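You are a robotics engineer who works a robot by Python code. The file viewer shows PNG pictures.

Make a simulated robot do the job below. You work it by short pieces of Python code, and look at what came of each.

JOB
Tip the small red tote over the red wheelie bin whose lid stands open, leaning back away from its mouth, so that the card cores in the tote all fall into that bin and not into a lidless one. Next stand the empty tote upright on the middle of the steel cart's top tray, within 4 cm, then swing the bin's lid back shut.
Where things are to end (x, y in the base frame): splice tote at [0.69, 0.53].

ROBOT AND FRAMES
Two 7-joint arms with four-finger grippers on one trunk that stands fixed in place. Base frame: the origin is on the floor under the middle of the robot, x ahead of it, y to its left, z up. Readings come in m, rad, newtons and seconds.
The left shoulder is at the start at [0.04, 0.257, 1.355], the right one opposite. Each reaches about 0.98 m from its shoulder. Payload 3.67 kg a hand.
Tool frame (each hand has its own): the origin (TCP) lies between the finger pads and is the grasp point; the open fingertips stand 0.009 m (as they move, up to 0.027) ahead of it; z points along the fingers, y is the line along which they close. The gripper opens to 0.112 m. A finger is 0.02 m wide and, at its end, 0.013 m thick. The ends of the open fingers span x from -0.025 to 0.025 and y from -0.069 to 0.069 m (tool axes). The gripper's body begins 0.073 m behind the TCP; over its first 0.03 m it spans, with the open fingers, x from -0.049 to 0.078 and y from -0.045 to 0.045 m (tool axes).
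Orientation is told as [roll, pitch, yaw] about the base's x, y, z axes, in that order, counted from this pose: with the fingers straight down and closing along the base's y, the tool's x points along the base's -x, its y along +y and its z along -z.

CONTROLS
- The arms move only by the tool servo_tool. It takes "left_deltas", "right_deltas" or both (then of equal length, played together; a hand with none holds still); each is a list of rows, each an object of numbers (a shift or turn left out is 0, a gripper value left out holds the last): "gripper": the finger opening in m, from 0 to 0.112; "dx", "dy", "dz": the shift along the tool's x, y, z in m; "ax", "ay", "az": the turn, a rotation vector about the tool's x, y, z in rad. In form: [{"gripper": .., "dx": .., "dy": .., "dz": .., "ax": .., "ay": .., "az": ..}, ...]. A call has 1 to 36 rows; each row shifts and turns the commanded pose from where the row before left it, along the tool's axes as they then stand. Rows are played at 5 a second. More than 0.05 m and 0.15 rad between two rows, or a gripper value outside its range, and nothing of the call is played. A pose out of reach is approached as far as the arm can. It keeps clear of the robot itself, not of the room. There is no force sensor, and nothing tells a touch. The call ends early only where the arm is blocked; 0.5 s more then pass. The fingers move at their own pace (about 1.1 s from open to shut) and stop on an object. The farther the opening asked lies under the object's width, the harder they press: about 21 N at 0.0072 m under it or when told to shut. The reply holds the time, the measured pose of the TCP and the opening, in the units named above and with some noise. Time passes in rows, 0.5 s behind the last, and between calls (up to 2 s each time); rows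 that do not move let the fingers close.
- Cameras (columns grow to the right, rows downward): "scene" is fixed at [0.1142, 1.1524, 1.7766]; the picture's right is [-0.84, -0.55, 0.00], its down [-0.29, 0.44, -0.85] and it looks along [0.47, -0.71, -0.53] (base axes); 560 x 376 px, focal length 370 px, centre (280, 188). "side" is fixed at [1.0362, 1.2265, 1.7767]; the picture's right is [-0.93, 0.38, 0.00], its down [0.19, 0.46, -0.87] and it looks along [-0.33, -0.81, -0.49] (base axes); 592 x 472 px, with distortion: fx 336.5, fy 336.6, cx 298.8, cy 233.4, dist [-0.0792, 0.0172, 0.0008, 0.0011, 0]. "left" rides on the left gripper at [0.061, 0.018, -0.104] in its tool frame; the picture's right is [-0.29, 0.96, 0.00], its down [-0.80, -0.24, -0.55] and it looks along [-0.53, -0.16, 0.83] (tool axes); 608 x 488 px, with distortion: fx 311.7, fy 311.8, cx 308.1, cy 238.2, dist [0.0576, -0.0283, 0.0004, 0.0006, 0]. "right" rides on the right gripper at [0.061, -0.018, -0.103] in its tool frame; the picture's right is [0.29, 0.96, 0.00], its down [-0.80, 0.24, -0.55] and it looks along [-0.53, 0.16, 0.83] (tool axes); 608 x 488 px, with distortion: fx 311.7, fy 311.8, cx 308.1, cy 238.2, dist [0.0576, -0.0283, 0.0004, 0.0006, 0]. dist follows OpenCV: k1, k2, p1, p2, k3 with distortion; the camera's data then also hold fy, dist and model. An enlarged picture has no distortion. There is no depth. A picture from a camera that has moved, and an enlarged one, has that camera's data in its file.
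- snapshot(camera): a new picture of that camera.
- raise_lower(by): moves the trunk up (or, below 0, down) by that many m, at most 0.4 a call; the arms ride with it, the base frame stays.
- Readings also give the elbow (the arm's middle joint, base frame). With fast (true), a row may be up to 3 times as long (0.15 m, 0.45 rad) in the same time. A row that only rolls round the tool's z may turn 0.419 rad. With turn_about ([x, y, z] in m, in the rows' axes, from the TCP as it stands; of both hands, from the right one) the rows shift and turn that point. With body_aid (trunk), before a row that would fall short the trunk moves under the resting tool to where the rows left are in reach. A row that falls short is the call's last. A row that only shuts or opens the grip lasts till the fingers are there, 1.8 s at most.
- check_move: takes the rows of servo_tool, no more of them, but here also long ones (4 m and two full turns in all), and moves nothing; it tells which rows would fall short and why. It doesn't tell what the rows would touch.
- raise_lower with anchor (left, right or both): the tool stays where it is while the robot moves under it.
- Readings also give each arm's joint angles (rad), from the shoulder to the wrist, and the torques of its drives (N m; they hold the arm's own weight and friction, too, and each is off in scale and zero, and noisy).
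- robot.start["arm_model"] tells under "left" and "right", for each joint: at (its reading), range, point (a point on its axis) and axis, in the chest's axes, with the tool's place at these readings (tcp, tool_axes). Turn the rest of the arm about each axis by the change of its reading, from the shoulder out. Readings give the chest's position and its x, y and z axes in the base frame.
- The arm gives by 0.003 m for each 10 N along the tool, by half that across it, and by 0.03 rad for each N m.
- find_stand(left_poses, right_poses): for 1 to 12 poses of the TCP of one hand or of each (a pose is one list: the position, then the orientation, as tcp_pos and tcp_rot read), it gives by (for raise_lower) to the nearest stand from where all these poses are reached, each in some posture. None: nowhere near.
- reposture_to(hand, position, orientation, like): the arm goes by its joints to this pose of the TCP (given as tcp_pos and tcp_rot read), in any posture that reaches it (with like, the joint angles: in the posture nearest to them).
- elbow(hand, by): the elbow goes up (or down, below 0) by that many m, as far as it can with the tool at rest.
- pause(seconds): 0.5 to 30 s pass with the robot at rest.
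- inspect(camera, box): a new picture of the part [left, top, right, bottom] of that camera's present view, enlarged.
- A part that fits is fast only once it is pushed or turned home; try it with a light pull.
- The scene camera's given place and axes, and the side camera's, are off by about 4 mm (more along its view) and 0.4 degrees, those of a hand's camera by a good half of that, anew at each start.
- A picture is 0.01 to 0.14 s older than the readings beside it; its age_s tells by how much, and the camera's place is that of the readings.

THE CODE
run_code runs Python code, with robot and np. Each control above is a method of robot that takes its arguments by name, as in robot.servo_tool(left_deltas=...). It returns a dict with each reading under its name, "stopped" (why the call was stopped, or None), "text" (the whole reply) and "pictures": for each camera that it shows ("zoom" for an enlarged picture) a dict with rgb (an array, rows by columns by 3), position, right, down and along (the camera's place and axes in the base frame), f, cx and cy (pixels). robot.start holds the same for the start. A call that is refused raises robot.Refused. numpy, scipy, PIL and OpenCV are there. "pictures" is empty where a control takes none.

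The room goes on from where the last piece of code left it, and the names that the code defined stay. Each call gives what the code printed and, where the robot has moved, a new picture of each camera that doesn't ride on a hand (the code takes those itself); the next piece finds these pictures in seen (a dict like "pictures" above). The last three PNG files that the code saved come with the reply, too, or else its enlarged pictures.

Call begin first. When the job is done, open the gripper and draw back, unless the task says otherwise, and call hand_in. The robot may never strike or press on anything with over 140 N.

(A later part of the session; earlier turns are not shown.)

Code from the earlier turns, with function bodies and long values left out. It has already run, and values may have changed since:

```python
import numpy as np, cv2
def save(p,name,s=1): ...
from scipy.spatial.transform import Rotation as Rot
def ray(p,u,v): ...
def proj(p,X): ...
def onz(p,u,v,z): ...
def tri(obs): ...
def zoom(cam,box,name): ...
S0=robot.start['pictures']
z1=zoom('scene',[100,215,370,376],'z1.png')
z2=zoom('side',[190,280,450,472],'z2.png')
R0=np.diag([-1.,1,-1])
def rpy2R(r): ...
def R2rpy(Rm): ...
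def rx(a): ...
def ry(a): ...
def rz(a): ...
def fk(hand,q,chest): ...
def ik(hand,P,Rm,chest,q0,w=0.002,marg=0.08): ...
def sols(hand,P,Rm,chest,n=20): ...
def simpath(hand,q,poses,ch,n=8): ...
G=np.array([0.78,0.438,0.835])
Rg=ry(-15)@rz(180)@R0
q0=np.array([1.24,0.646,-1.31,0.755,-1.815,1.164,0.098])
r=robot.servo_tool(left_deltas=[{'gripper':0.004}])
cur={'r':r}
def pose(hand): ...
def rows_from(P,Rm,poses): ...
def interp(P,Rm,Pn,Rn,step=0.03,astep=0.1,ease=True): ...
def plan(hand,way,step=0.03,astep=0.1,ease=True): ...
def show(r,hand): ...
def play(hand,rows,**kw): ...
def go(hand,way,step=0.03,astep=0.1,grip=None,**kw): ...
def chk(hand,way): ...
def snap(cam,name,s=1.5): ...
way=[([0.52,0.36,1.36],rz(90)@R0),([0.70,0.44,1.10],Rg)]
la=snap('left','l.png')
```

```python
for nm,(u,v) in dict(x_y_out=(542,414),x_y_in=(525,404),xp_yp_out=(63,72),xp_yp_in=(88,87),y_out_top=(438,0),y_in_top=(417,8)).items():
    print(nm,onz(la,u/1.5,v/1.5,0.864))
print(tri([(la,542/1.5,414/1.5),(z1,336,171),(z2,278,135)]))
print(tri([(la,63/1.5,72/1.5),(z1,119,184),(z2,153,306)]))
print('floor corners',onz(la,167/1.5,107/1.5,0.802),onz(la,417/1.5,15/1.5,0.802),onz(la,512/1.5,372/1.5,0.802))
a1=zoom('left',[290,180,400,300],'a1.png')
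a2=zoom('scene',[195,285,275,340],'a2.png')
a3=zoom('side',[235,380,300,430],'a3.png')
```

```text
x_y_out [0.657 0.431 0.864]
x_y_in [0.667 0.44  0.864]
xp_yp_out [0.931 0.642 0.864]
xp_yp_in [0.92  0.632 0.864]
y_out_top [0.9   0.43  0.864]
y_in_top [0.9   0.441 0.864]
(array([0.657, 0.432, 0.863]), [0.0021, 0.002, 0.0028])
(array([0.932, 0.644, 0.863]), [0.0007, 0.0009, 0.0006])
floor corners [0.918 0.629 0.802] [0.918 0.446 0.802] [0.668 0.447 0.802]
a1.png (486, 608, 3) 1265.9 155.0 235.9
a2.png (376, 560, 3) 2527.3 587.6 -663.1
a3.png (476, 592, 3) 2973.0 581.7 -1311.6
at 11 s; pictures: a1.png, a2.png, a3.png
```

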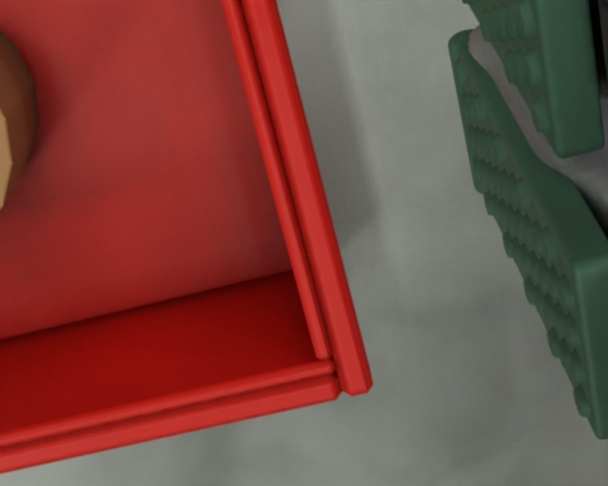

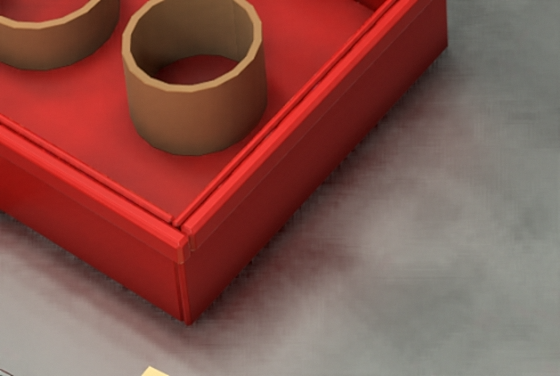

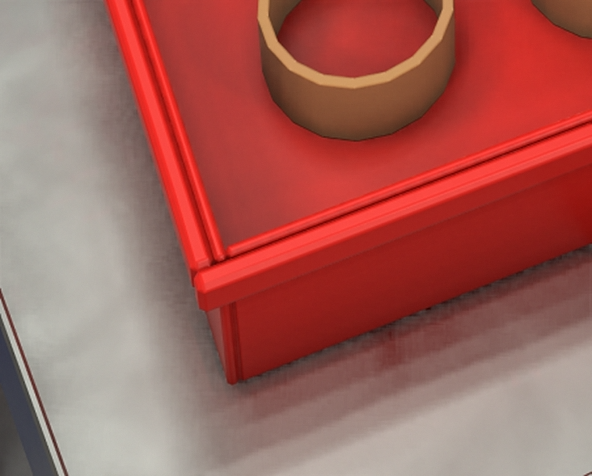

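```python
G=np.array([0.787,0.436,0.850])
go('left',[(G+[0,0,0.06],Rg)],step=0.03,grip=0.05)
lb=snap('left','l0.png')
go('left',[(G,Rg)],step=0.015)
lc=snap('left','l.png')
b1=zoom('side',[230,290,350,420],'b1.png')
```

```text
t 13.1 stopped None left pos [0.7873, 0.4366, 0.911] rot [-0.001, 0.261, 3.141] gap 0.0498
   q [1.669, 0.646, -2.117, 0.831, -1.206, 1.012, 0.117] tau [29.47, -0.45, 8.79, -4.51, -0.09, -0.4, 0.01] elbow [0.3397, 0.4467, 1.233] chest [0.0048, 0.0014, 1.2205]
t 15.0 stopped None left pos [0.7867, 0.4361, 0.8511] rot [0.001, 0.261, 3.141] gap 0.0498
   q [1.574, 0.579, -2.175, 0.73, -1.115, 0.923, 0.063] tau [28.98, -0.33, 7.7, -5.43, 0.03, -0.59, -0.06] elbow [0.3514, 0.4283, 1.2062] chest [0.0063, 0.0009, 1.2224]
b1.png (476, 592, 3) 1188.6 328.6 -200.3
at 15 s; pictures: scene, side, l0.png, l.png, b1.png
```

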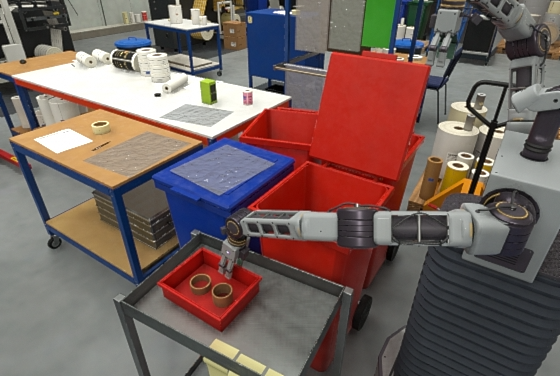

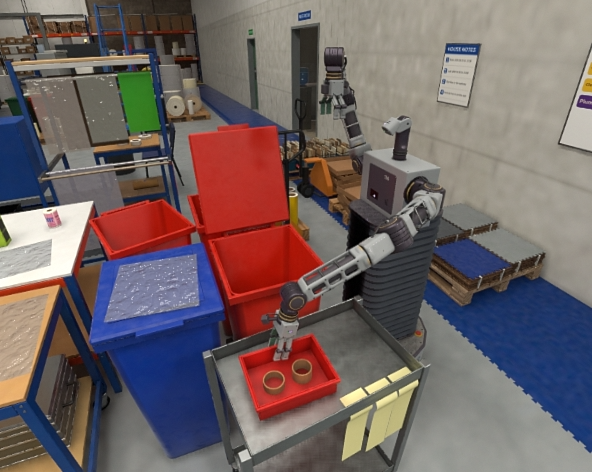

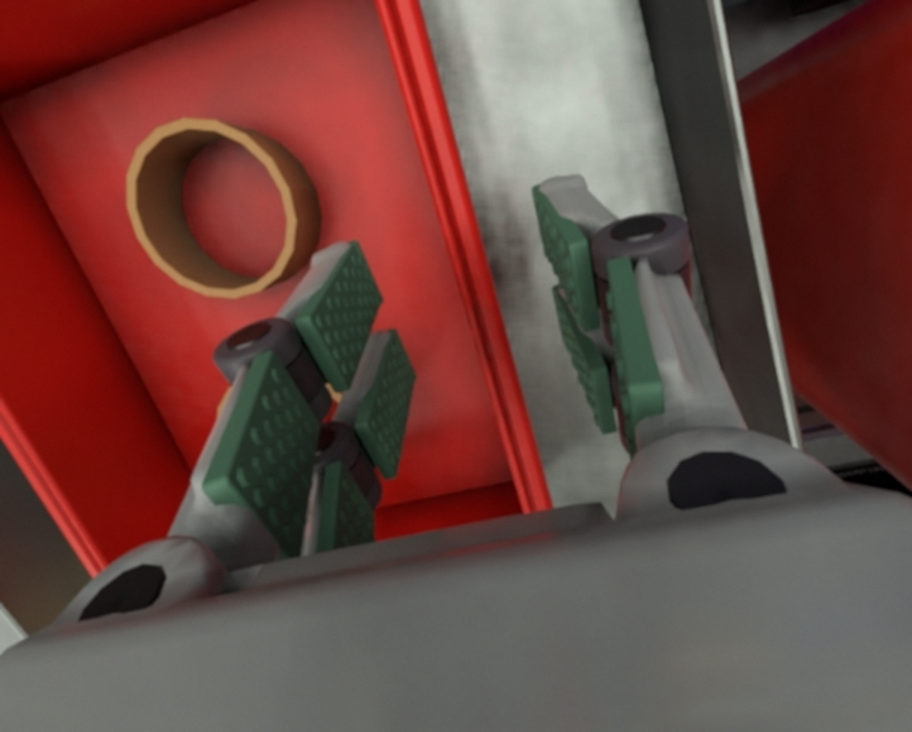

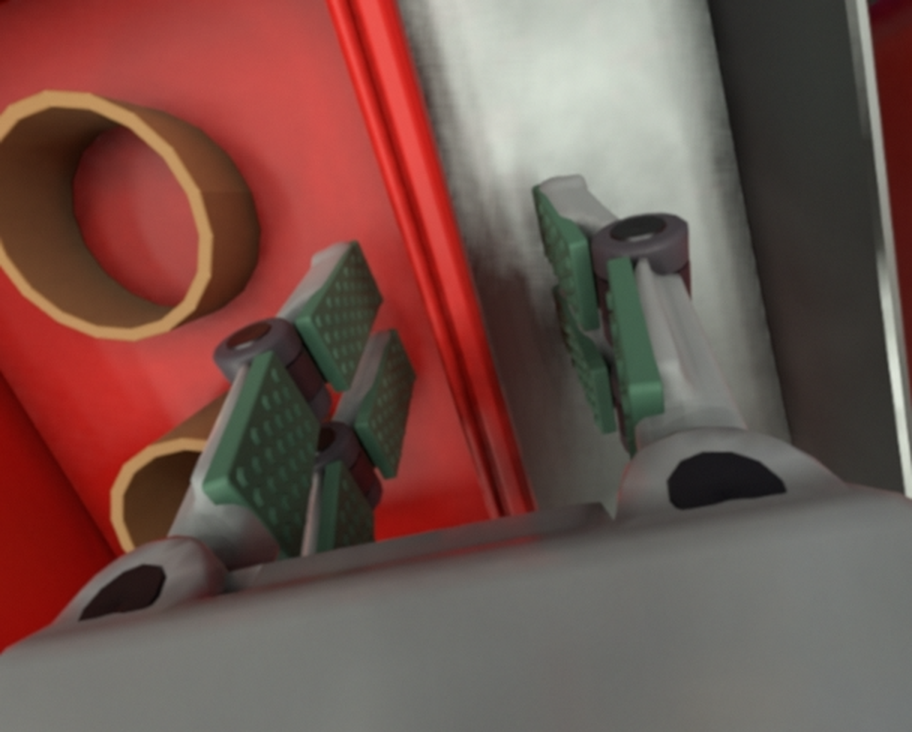

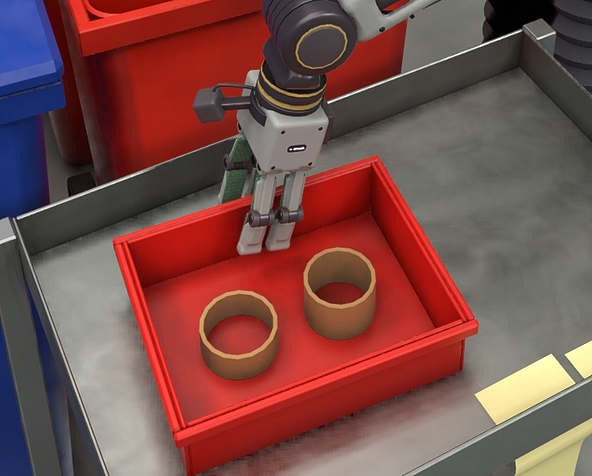

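```python
play('left',[{'gripper':0.0},{},{}])
ld=snap('left','l0.png')
go('left',[(G+[0,0,0.05],Rg)],step=0.012)
le=snap('left','l.png')
b1=zoom('scene',[130,200,310,345],'b1.png')
```

```text
t 16.1 stopped None left pos [0.7869, 0.4359, 0.851] rot [-0.012, 0.263, 3.138] gap 0.0115
   q [1.58, 0.579, -2.183, 0.738, -1.127, 0.915, 0.077] tau [29.92, 0.03, 7.88, -5.32, 0.23, -0.56, 0.0] elbow [0.348, 0.4265, 1.207] chest [0.0063, 0.0007, 1.2224]
t 17.8 stopped None left pos [0.7889, 0.4355, 0.8985] rot [0.013, 0.257, -3.139] gap 0.0114
   q [1.66, 0.62, -2.166, 0.796, -1.131, 0.984, 0.086] tau [31.12, -1.29, 9.0, -5.99, -0.22, -0.61, -0.15] elbow [0.343, 0.4386, 1.2307] chest [0.0067, 0.0011, 1.2224]
b1.png (376, 560, 3) 958.6 435.6 -31.1
at 18 s; pictures: scene, side, l0.png, l.png, b1.png
```

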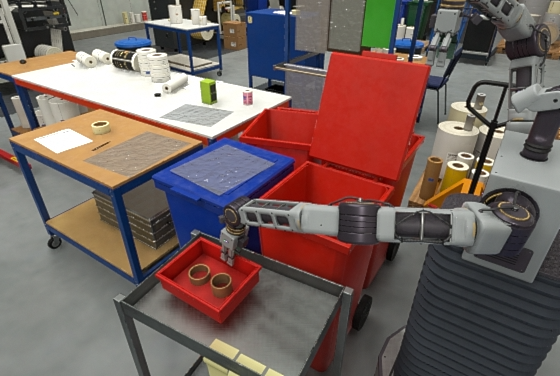

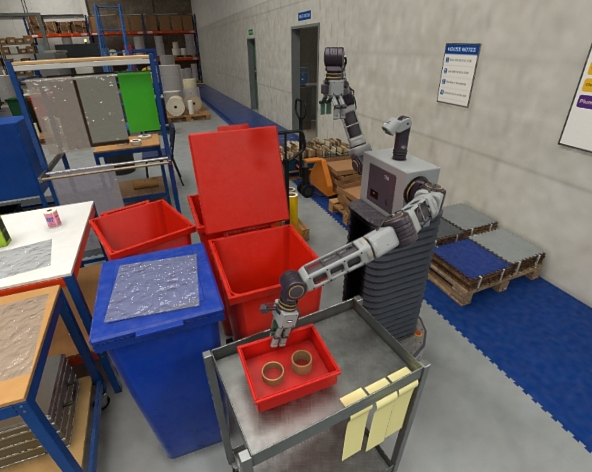

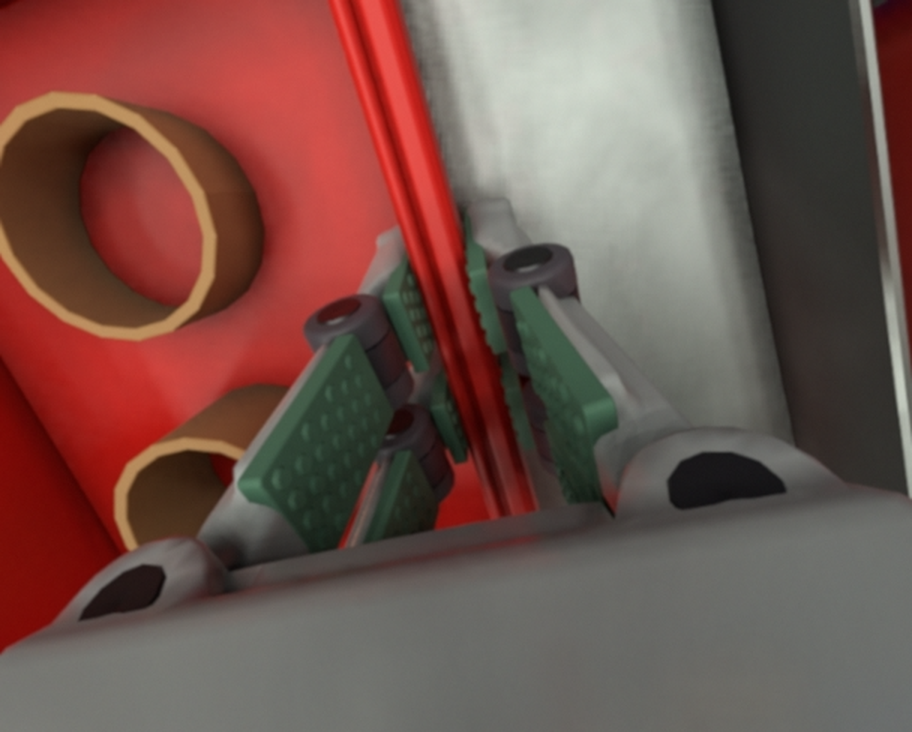

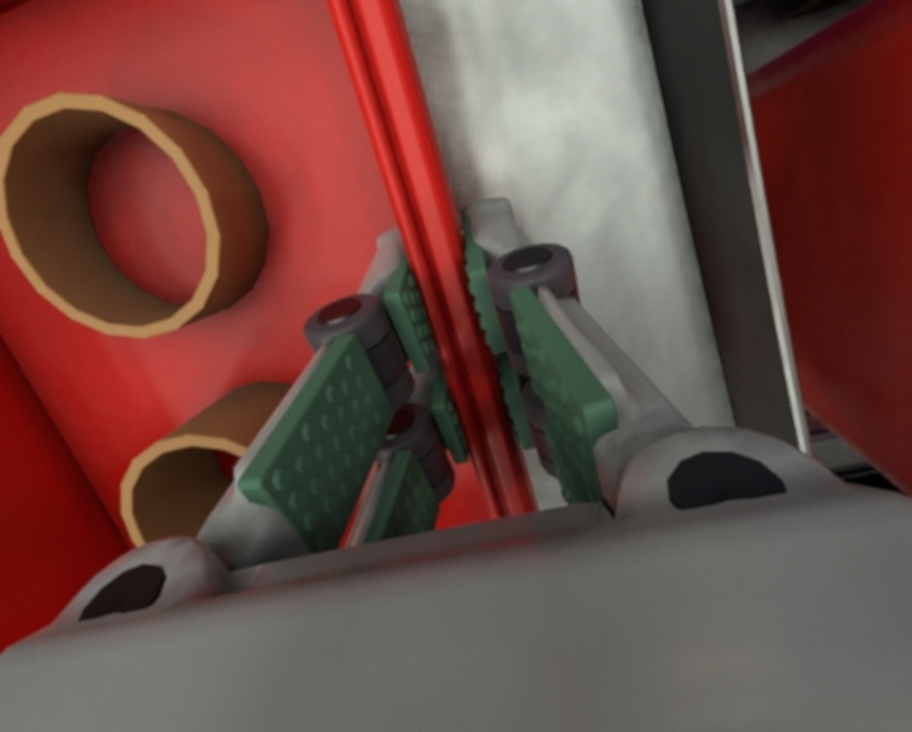

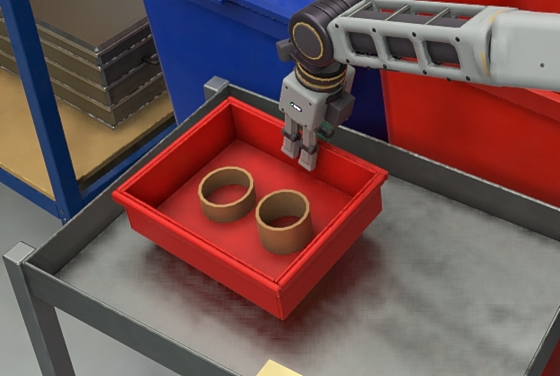

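```python
go('left',[([0.74,0.43,1.06],Rg)],step=0.025)
cur['r']=robot.raise_lower(by=0.09); show(cur['r'],'left')
lipoff=np.array([0.007,0.197,0.013])
PY=-10
def pourpose(a):
    Rt=rz(PY)@rx(-a)
    ly=np.interp(a,[0,45,90,150],[0.09,0.02,-0.09,-0.11])
    lz=np.interp(a,[0,45,90,120,150],[1.11,1.06,1.03,1.04,1.09])
    lx=np.interp(a,[0,90],[0.70,0.68])
    return np.array([lx,ly,lz])-Rt@lipoff,Rt@Rg
for a in (0,45,90,120,140,150):
    P,Rm=pourpose(a); print(a,P,'wrist',P-0.2215*Rm[:,2])
way=[([0.68,0.2,1.13],rz(PY/2)@Rg)]+[pourpose(a) for a in range(0,151,15)]
chk('left',way)
```

```text
t 20.1 stopped None left pos [0.7377, 0.4296, 1.0598] rot [0.006, 0.269, -3.136] gap 0.0114
   q [2.021, 0.827, -2.185, 1.192, -1.26, 1.176, 0.271] tau [28.75, -5.38, 12.77, -4.78, -0.38, -0.5, -0.15] elbow [0.2798, 0.4947, 1.3195] chest [0.0063, 0.0013, 1.2224]
t 21.7 stopped None left pos [0.7375, 0.4304, 1.1495] rot [0.007, 0.267, -3.136] gap 0.0114
   q [2.009, 0.831, -2.169, 1.192, -1.271, 1.178, 0.271] tau [28.57, -5.96, 12.77, -5.18, -0.39, -0.51, -0.15] elbow [0.2805, 0.496, 1.4074] chest [0.0069, 0.0019, 1.3143]
0 [ 0.659 -0.103  1.097] wrist [ 0.602 -0.093  1.311]
45 [ 0.657 -0.125  1.19 ] wrist [0.627 0.034 1.341]
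90 [ 0.671 -0.102  1.227] wrist [0.652 0.119 1.227]
120 [ 0.688 -0.013  1.217] wrist [0.664 0.18  1.11 ]
140 [0.698 0.035 1.21 ] wrist [0.665 0.18  1.046]
150 [0.702 0.053 1.2  ] wrist [0.664 0.168 1.014]
every row is in reach
at 22 s; pictures: scene, side
```

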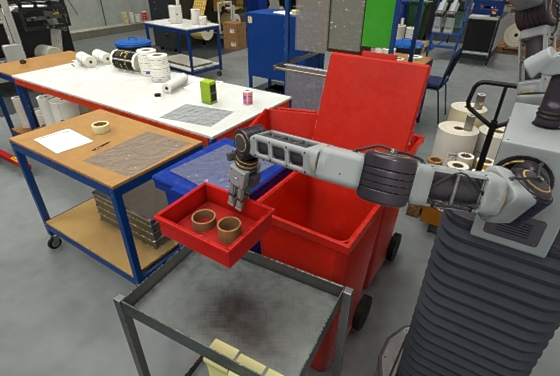

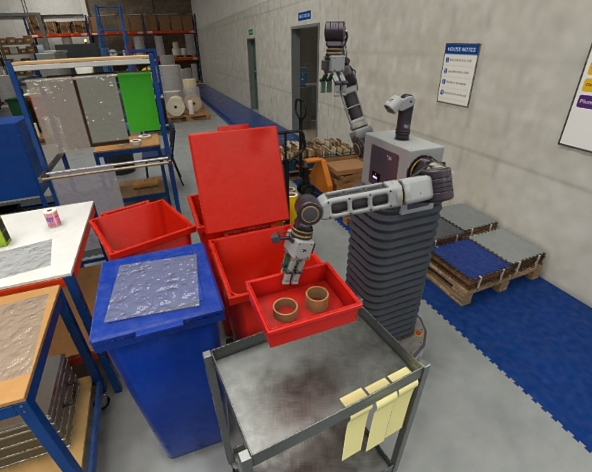

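```python
go('left',[([0.68,0.2,1.13],rz(PY/2)@Rg),pourpose(0)],step=0.03)
c1=zoom('scene',[100,215,370,376],'c1.png')
c2=zoom('side',[190,280,450,472],'c2.png')
lf=snap('left','l.png')
```

```text
t 27.5 stopped None left pos [0.658, -0.1028, 1.0956] rot [-0.005, 0.263, 2.962] gap 0.0114
   q [1.892, 0.003, -2.037, 1.203, -1.318, 1.124, 0.956] tau [29.08, 4.33, 11.26, -6.28, -0.63, -0.1, -0.16] elbow [0.3805, 0.2299, 1.41] chest [0.0054, -0.0007, 1.3142]
c1.png (376, 560, 3) 766.7 373.3 -13.9
c2.png (476, 592, 3) 730.2 247.6 -84.5
at 27 s; pictures: scene, side, c1.png, c2.png, l.png
```

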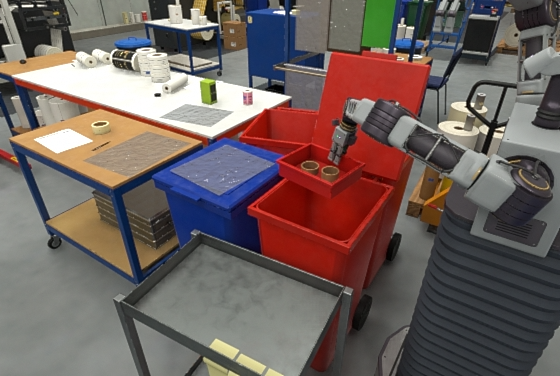

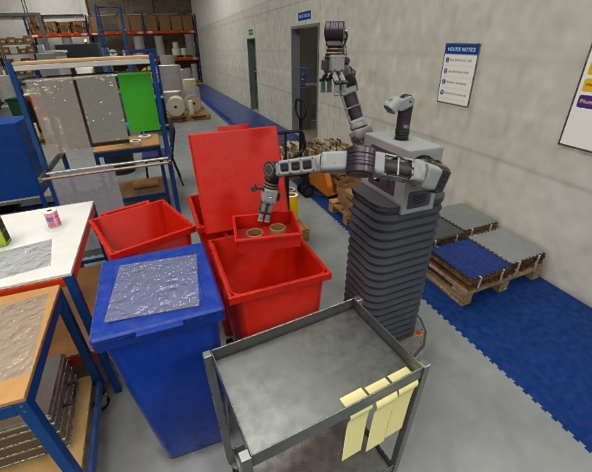

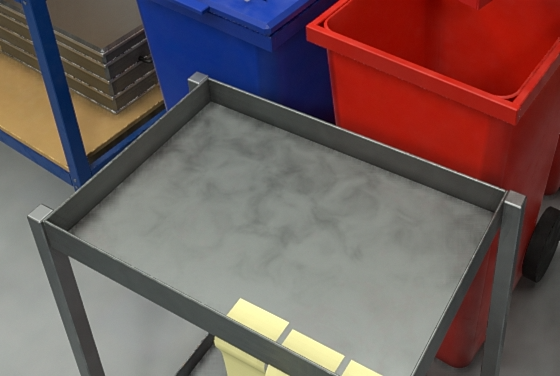

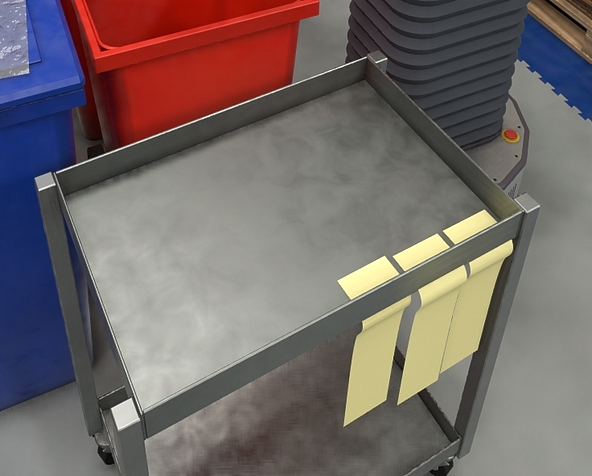

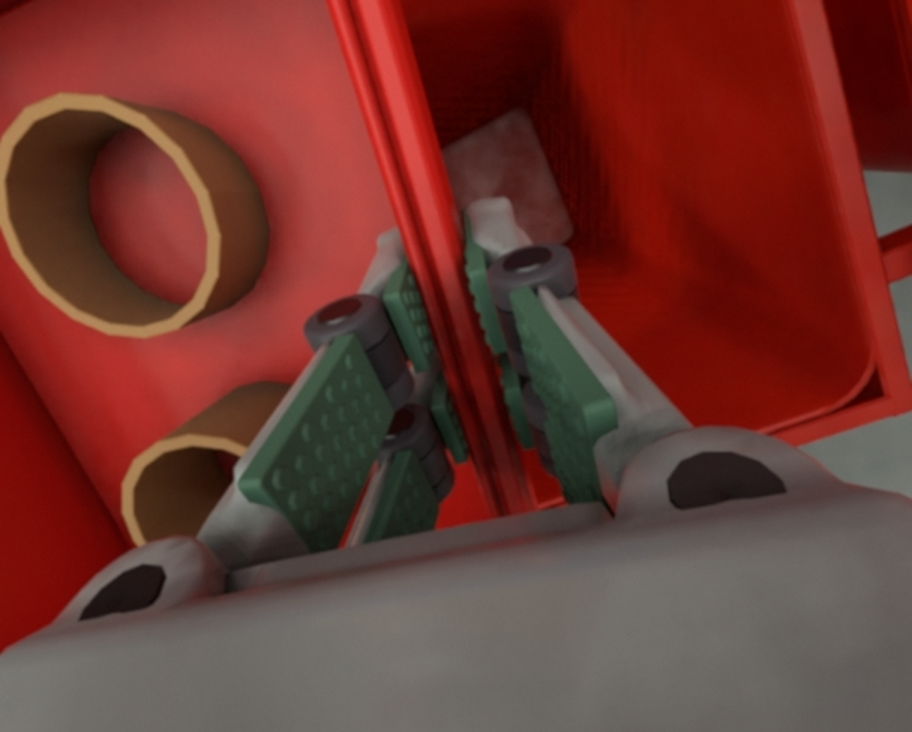

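```python
def path(hand,poses,**kw):
    P,Rm=pose(hand); return play(hand,rows_from(P,Rm,poses),**kw)
path('left',[pourpose(a) for a in np.r_[1.5,4,np.arange(8,82,4),83.5,85]])
c1=zoom('scene',[230,70,450,270],'c1.png')
c2=zoom('side',[180,150,380,330],'c2.png')
lf=snap('left','l.png')
```

```text
t 32.7 stopped None left pos [0.6691, -0.1051, 1.228] rot [1.476, 0.018, -3.056] gap 0.0114
   q [1.216, 0.461, -1.206, 1.367, -0.654, 0.689, 0.29] tau [28.62, -1.06, 15.36, 4.45, 1.61, -0.71, -0.12] elbow [0.3521, 0.388, 1.2127] chest [0.0055, -0.0012, 1.3164]
c1.png (376, 560, 3) 695.0 167.2 221.8
c2.png (476, 592, 3) 875.8 346.7 220.6
at 33 s; pictures: scene, side, c1.png, c2.png, l.png
```

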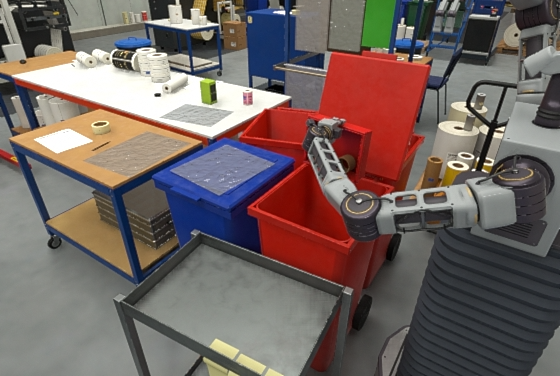

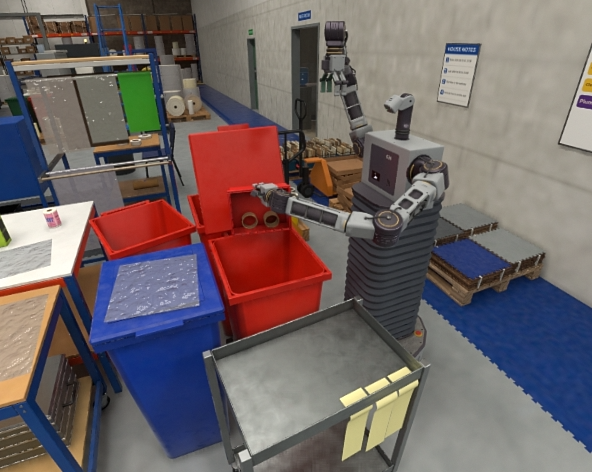

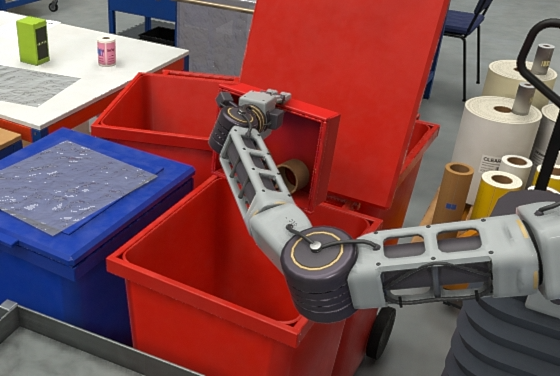

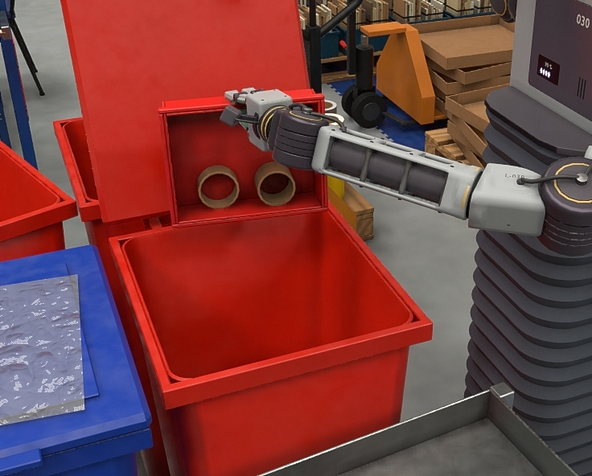

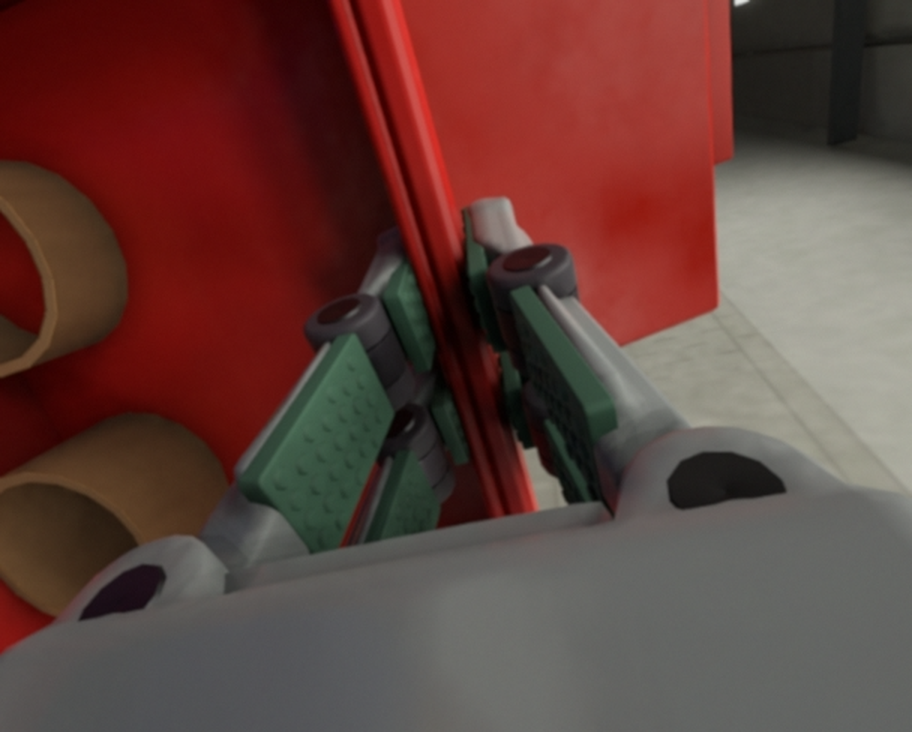

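```python
path('left',[pourpose(a) for a in np.r_[86,np.arange(88,134,3),135]]+[pourpose(135)]*4)
c1=zoom('scene',[230,70,450,270],'c1.png')
c2=zoom('side',[180,150,380,330],'c2.png')
lf=snap('left','l.png')
```

```text
t 38.1 stopped None left pos [0.6956, 0.0245, 1.2126] rot [2.344, -0.179, -3.128] gap 0.0114
   q [0.735, 0.271, -0.672, 1.101, -0.115, 1.115, -0.18] tau [26.93, -0.55, 8.7, 10.67, 1.67, 0.66, 0.05] elbow [0.2909, 0.3305, 1.0798] chest [0.0055, 0.0003, 1.3158]
c1.png (376, 560, 3) 695.0 167.2 221.8
c2.png (476, 592, 3) 875.8 346.7 220.6
at 38 s; pictures: scene, side, c1.png, c2.png, l.png
```

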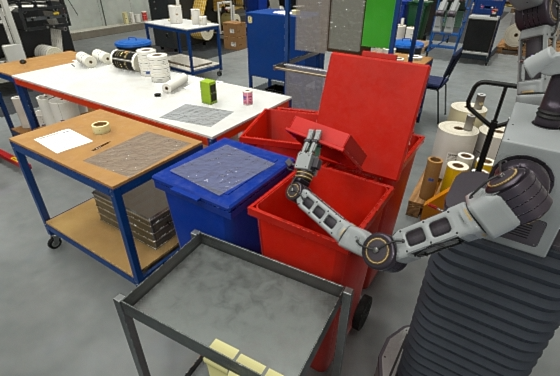

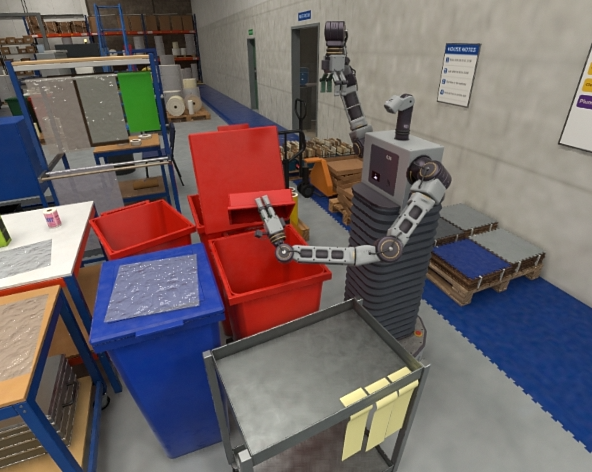

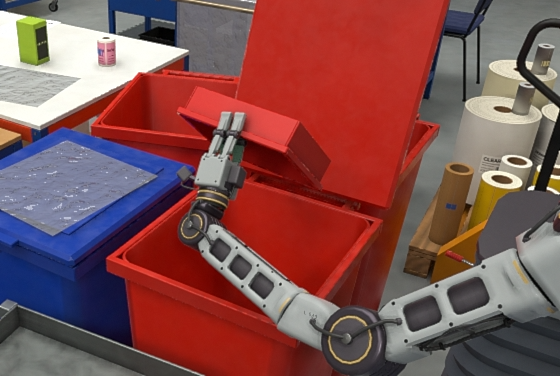

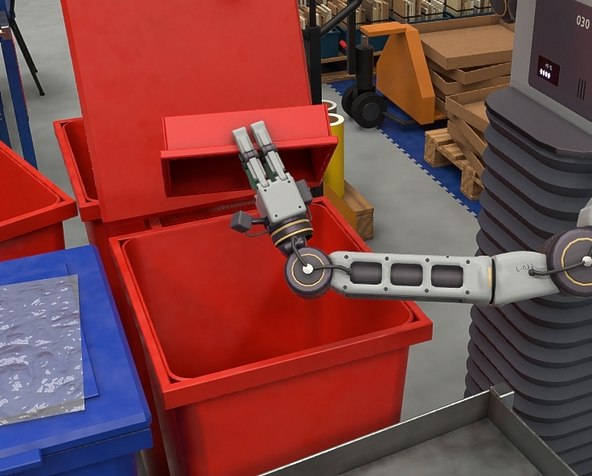

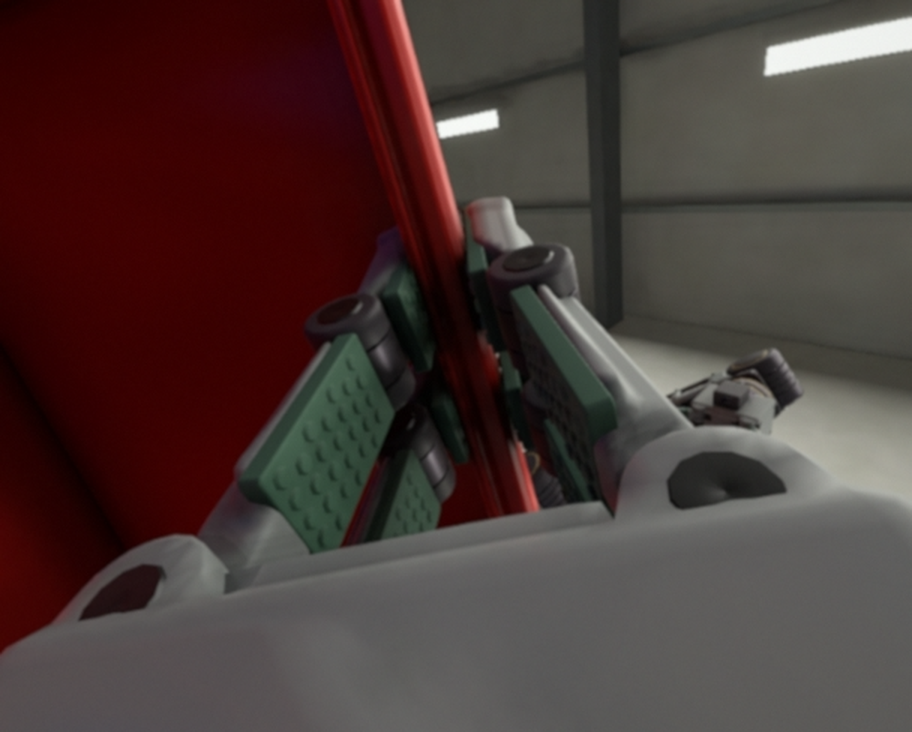

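```python
path('left',[pourpose(a) for a in np.r_[133,np.arange(129,5,-5),5,2,0]])
lg=snap('left','l0.png')
go('left',[([0.68,0.2,1.12],rz(PY/2)@Rg),([0.683,0.425,1.06],Rg)],step=0.035)
lf=snap('left','l.png')
c1=zoom('scene',[100,150,370,376],'c1.png')
```

```text
t 44.4 stopped None left pos [0.6584, -0.1044, 1.0978] rot [0.011, 0.259, 2.972] gap 0.0114
   q [1.909, 0.003, -2.049, 1.203, -1.279, 1.11, 0.948] tau [29.45, 3.59, 10.72, -6.41, -0.52, -0.21, -0.03] elbow [0.3784, 0.2316, 1.4153] chest [0.0056, -0.0016, 1.3115]
t 49.5 stopped None left pos [0.6825, 0.425, 1.0637] rot [-0.009, 0.261, 3.138] gap 0.0114
   q [1.906, 0.998, -2.122, 1.457, -1.477, 1.093, 0.422] tau [24.97, -4.92, 13.74, -3.12, -0.57, -0.47, -0.05] elbow [0.2497, 0.5352, 1.3702] chest [0.005, 0.0015, 1.3162]
c1.png (376, 560, 3) 615.0 354.9 63.2
at 50 s; pictures: scene, side, l0.png, l.png, c1.png
```

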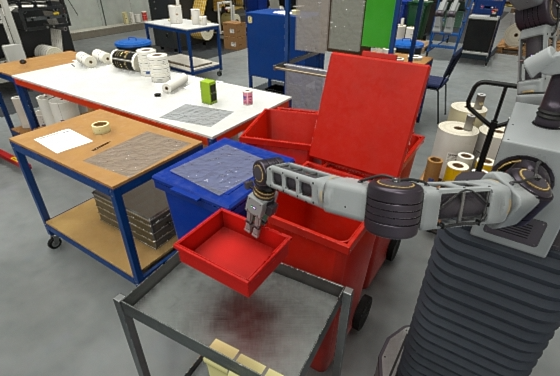

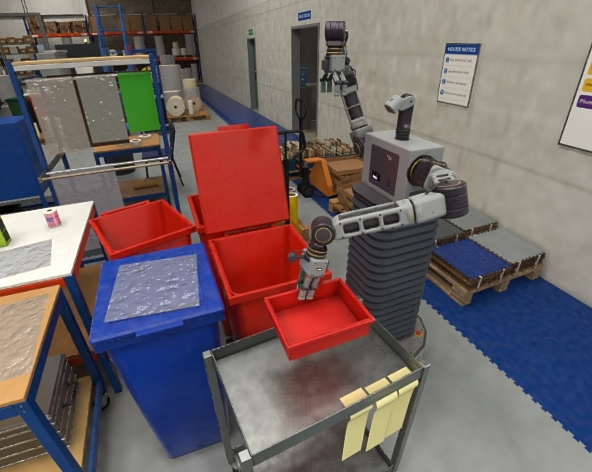

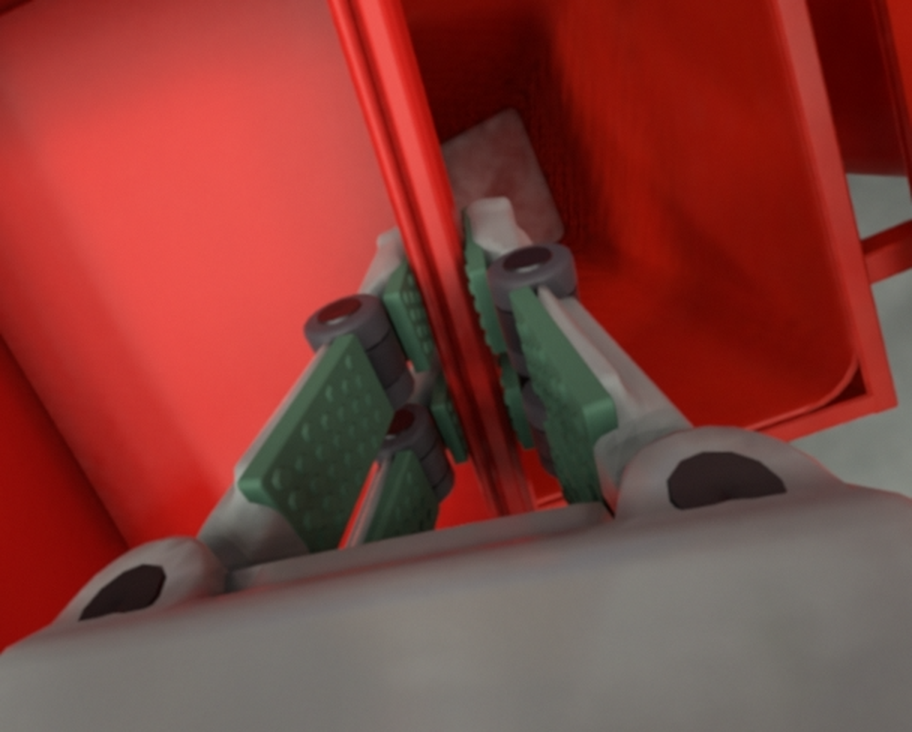

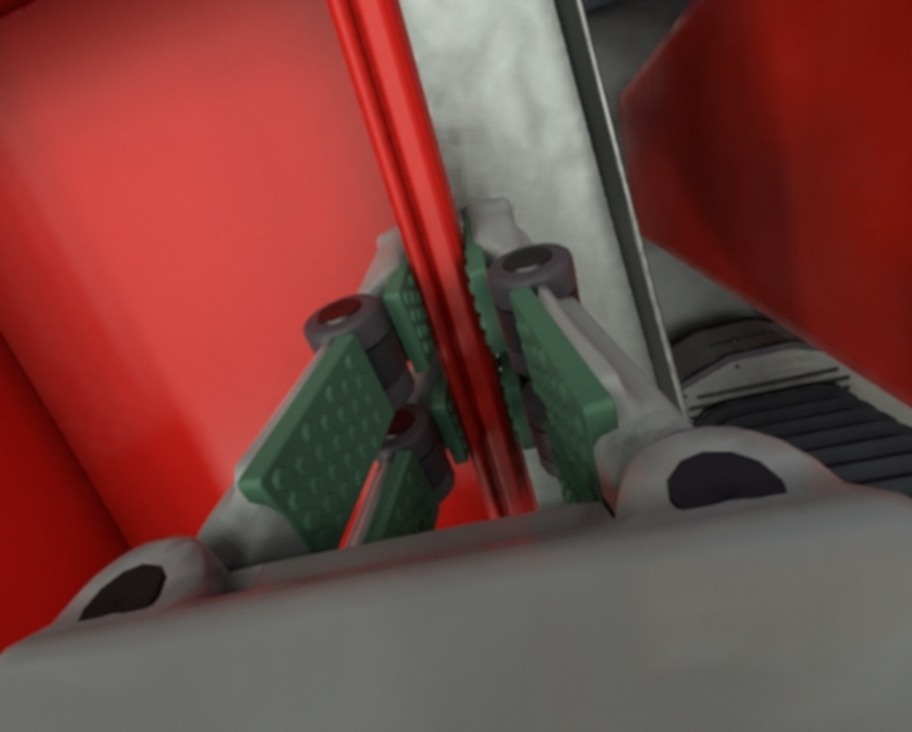

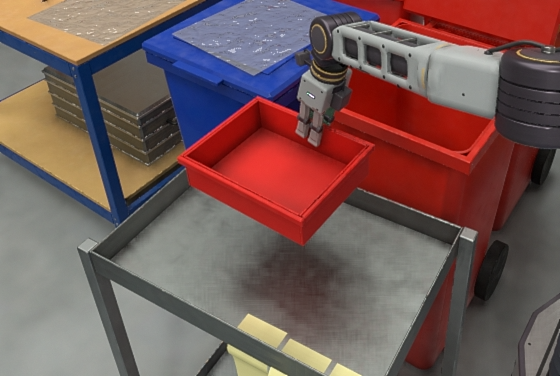

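```python
Pp=np.array([0.685,0.429,0.851])
go('left',[(Pp+[0,0,0.04],Rg)],step=0.025)
go('left',[(Pp+[0,0,0.0005],Rg)],step=0.008)
lf=snap('left','l.png')
c1=zoom('scene',[100,215,370,376],'c1.png')
c2=zoom('side',[190,280,450,472],'c2.png')
```

```text
t 51.7 stopped None left pos [0.6875, 0.4297, 0.8895] rot [-0.001, 0.264, 3.139] gap 0.0114
   q [1.625, 0.869, -2.201, 1.271, -1.461, 0.775, 0.4] tau [27.31, -0.72, 11.68, -3.3, -0.5, -0.44, -0.03] elbow [0.2881, 0.5094, 1.3116] chest [0.0056, 0.0015, 1.3142]
t 53.6 stopped None left pos [0.6837, 0.4288, 0.854] rot [-0.013, 0.264, -3.14] gap 0.0114
   q [1.553, 0.833, -2.201, 1.216, -1.471, 0.721, 0.412] tau [24.45, 1.72, 10.03, -3.31, 0.2, -0.6, -0.02] elbow [0.2934, 0.497, 1.2915] chest [0.005, 0.0006, 1.3141]
c1.png (376, 560, 3) 766.7 373.3 -13.9
c2.png (476, 592, 3) 730.2 247.6 -84.5
at 54 s; pictures: scene, side, l.png, c1.png, c2.png
```

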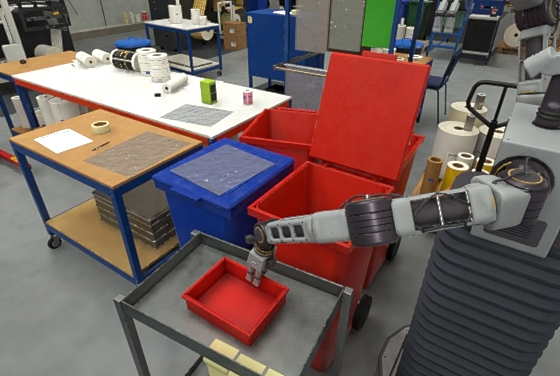

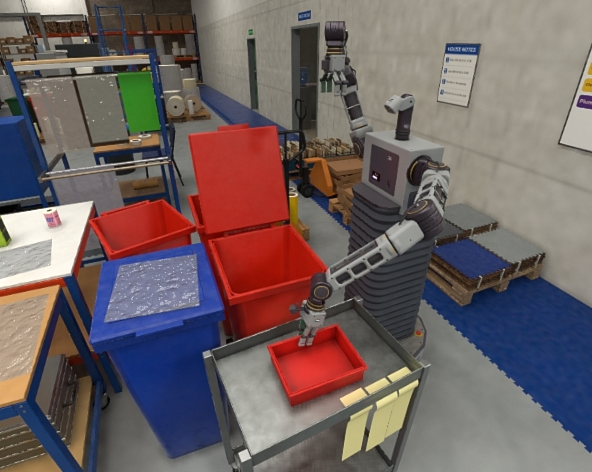

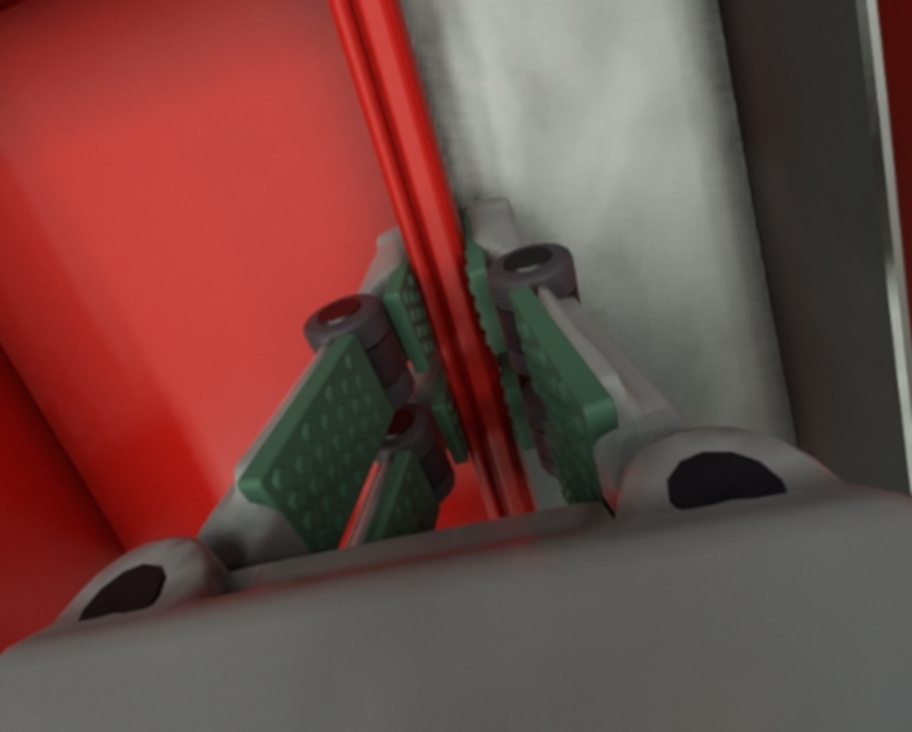

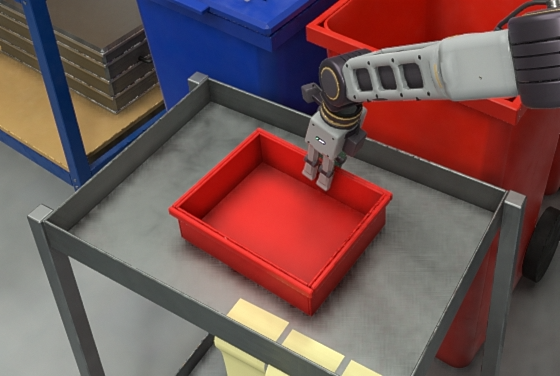

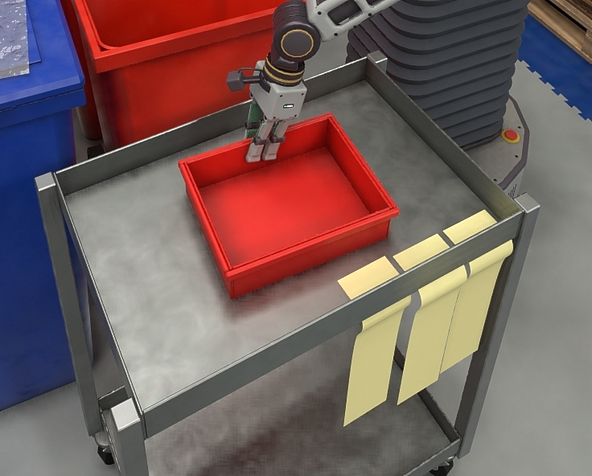

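```python
play('left',[{'dz':0.0015},{},{'gripper':0.025},{'gripper':0.05},{}])
P,Rm=pose('left')
go('left',[(P+[0,0,0.07],Rg),([0.69,0.46,1.14],Rg)],step=0.025)
lf=snap('left','l.png')
c1=zoom('scene',[100,215,370,376],'c1.png')
c2=zoom('side',[190,280,450,472],'c2.png')
```

```text
t 55.0 stopped None left pos [0.6841, 0.4314, 0.8502] rot [0.002, 0.261, -3.135] gap 0.0496
   q [1.541, 0.834, -2.19, 1.206, -1.452, 0.721, 0.391] tau [25.32, 0.45, 10.1, -2.76, -0.17, -0.49, 0.0] elbow [0.2967, 0.4986, 1.2872] chest [0.005, 0.0011, 1.3141]
t 58.8 stopped None left pos [0.6905, 0.4584, 1.141] rot [0.002, 0.259, 3.139] gap 0.0496
   q [1.936, 1.031, -1.988, 1.372, -1.449, 1.258, 0.307] tau [22.86, -5.29, 12.71, -2.59, -0.16, -0.56, -0.02] elbow [0.2373, 0.5433, 1.3762] chest [0.0046, 0.0015, 1.3143]
c1.png (376, 560, 3) 766.7 373.3 -13.9
c2.png (476, 592, 3) 730.2 247.6 -84.5
at 59 s; pictures: scene, side, l.png, c1.png, c2.png
```

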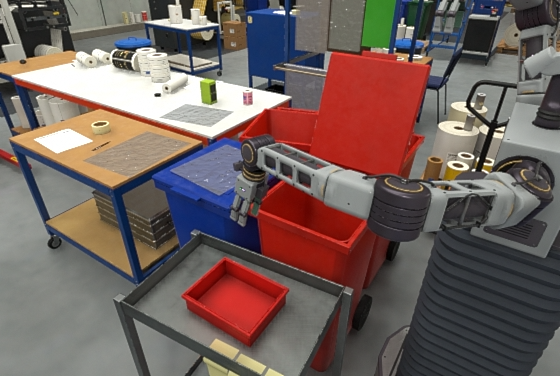

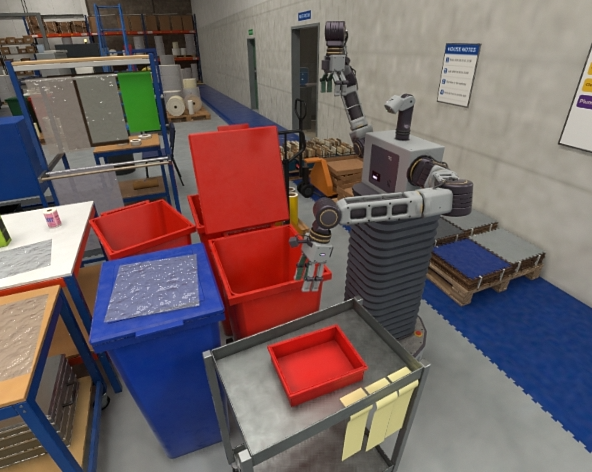

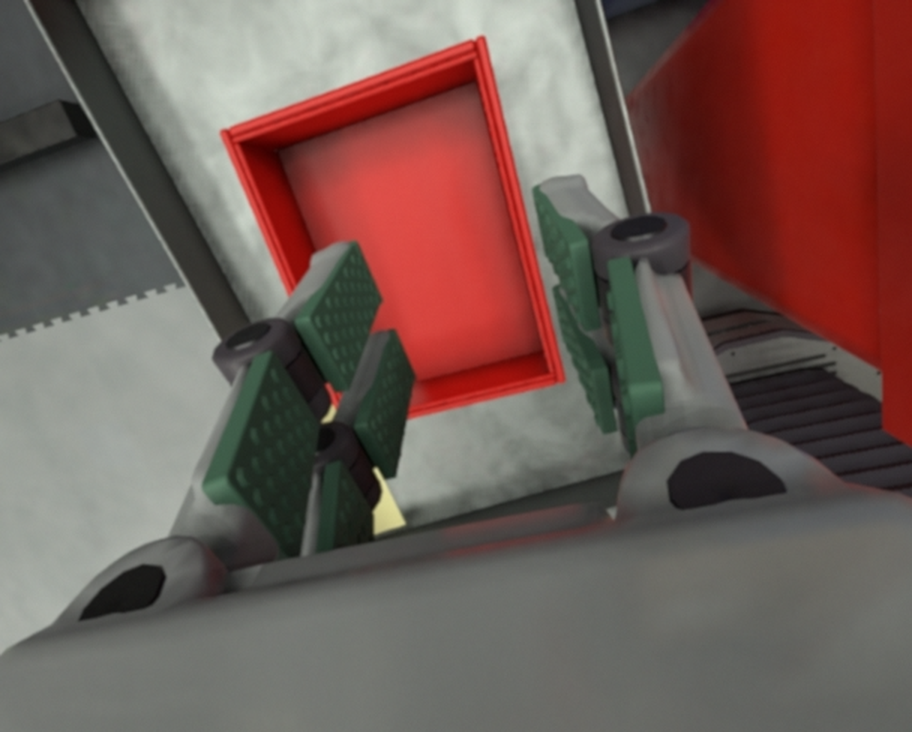

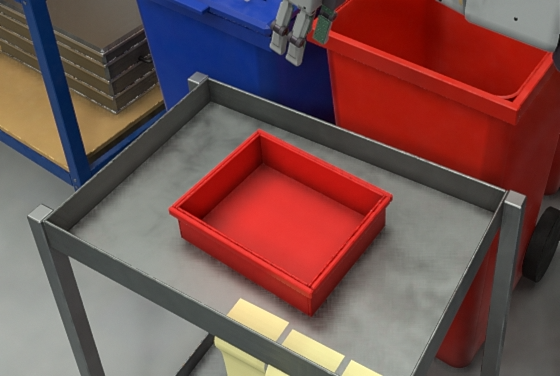

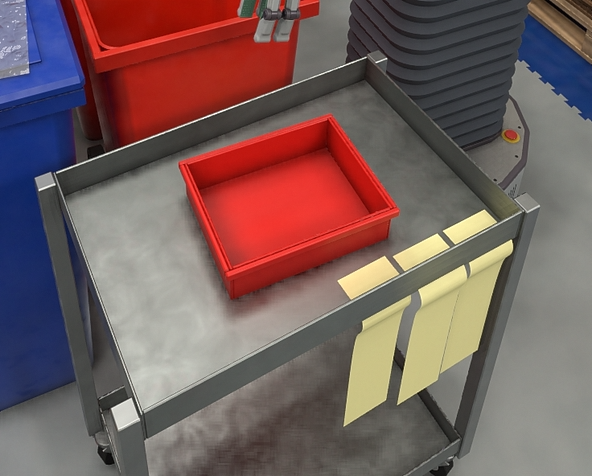

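```python
A=onz(lf,565/1.5,381/1.5,0.863);B=onz(lf,221/1.5,132/1.5,0.863);print(A,B,'centre',(A+B)/2)
go('left',[([0.65,-0.02,1.17],Rg)],step=0.04,grip=0.112)
lh=snap('left','l.png')
c1=zoom('left',[190,40,410,220],'c1.png')
```

```text
[0.552 0.426 0.863] [0.825 0.638 0.863] centre [0.689 0.532 0.863]
t 62.3 stopped None left pos [0.6484, -0.0232, 1.1692] rot [-0.003, 0.261, 3.14] gap 0.1122
   q [1.953, 0.239, -1.899, 1.398, -1.401, 1.299, 1.114] tau [26.41, 2.93, 11.95, -4.62, -0.49, -0.3, -0.05] elbow [0.3658, 0.3099, 1.4346] chest [0.0052, -0.0013, 1.3128]
c1.png (486, 608, 3) 857.8 326.0 536.0
at 62 s; pictures: scene, side, l.png, c1.png
```

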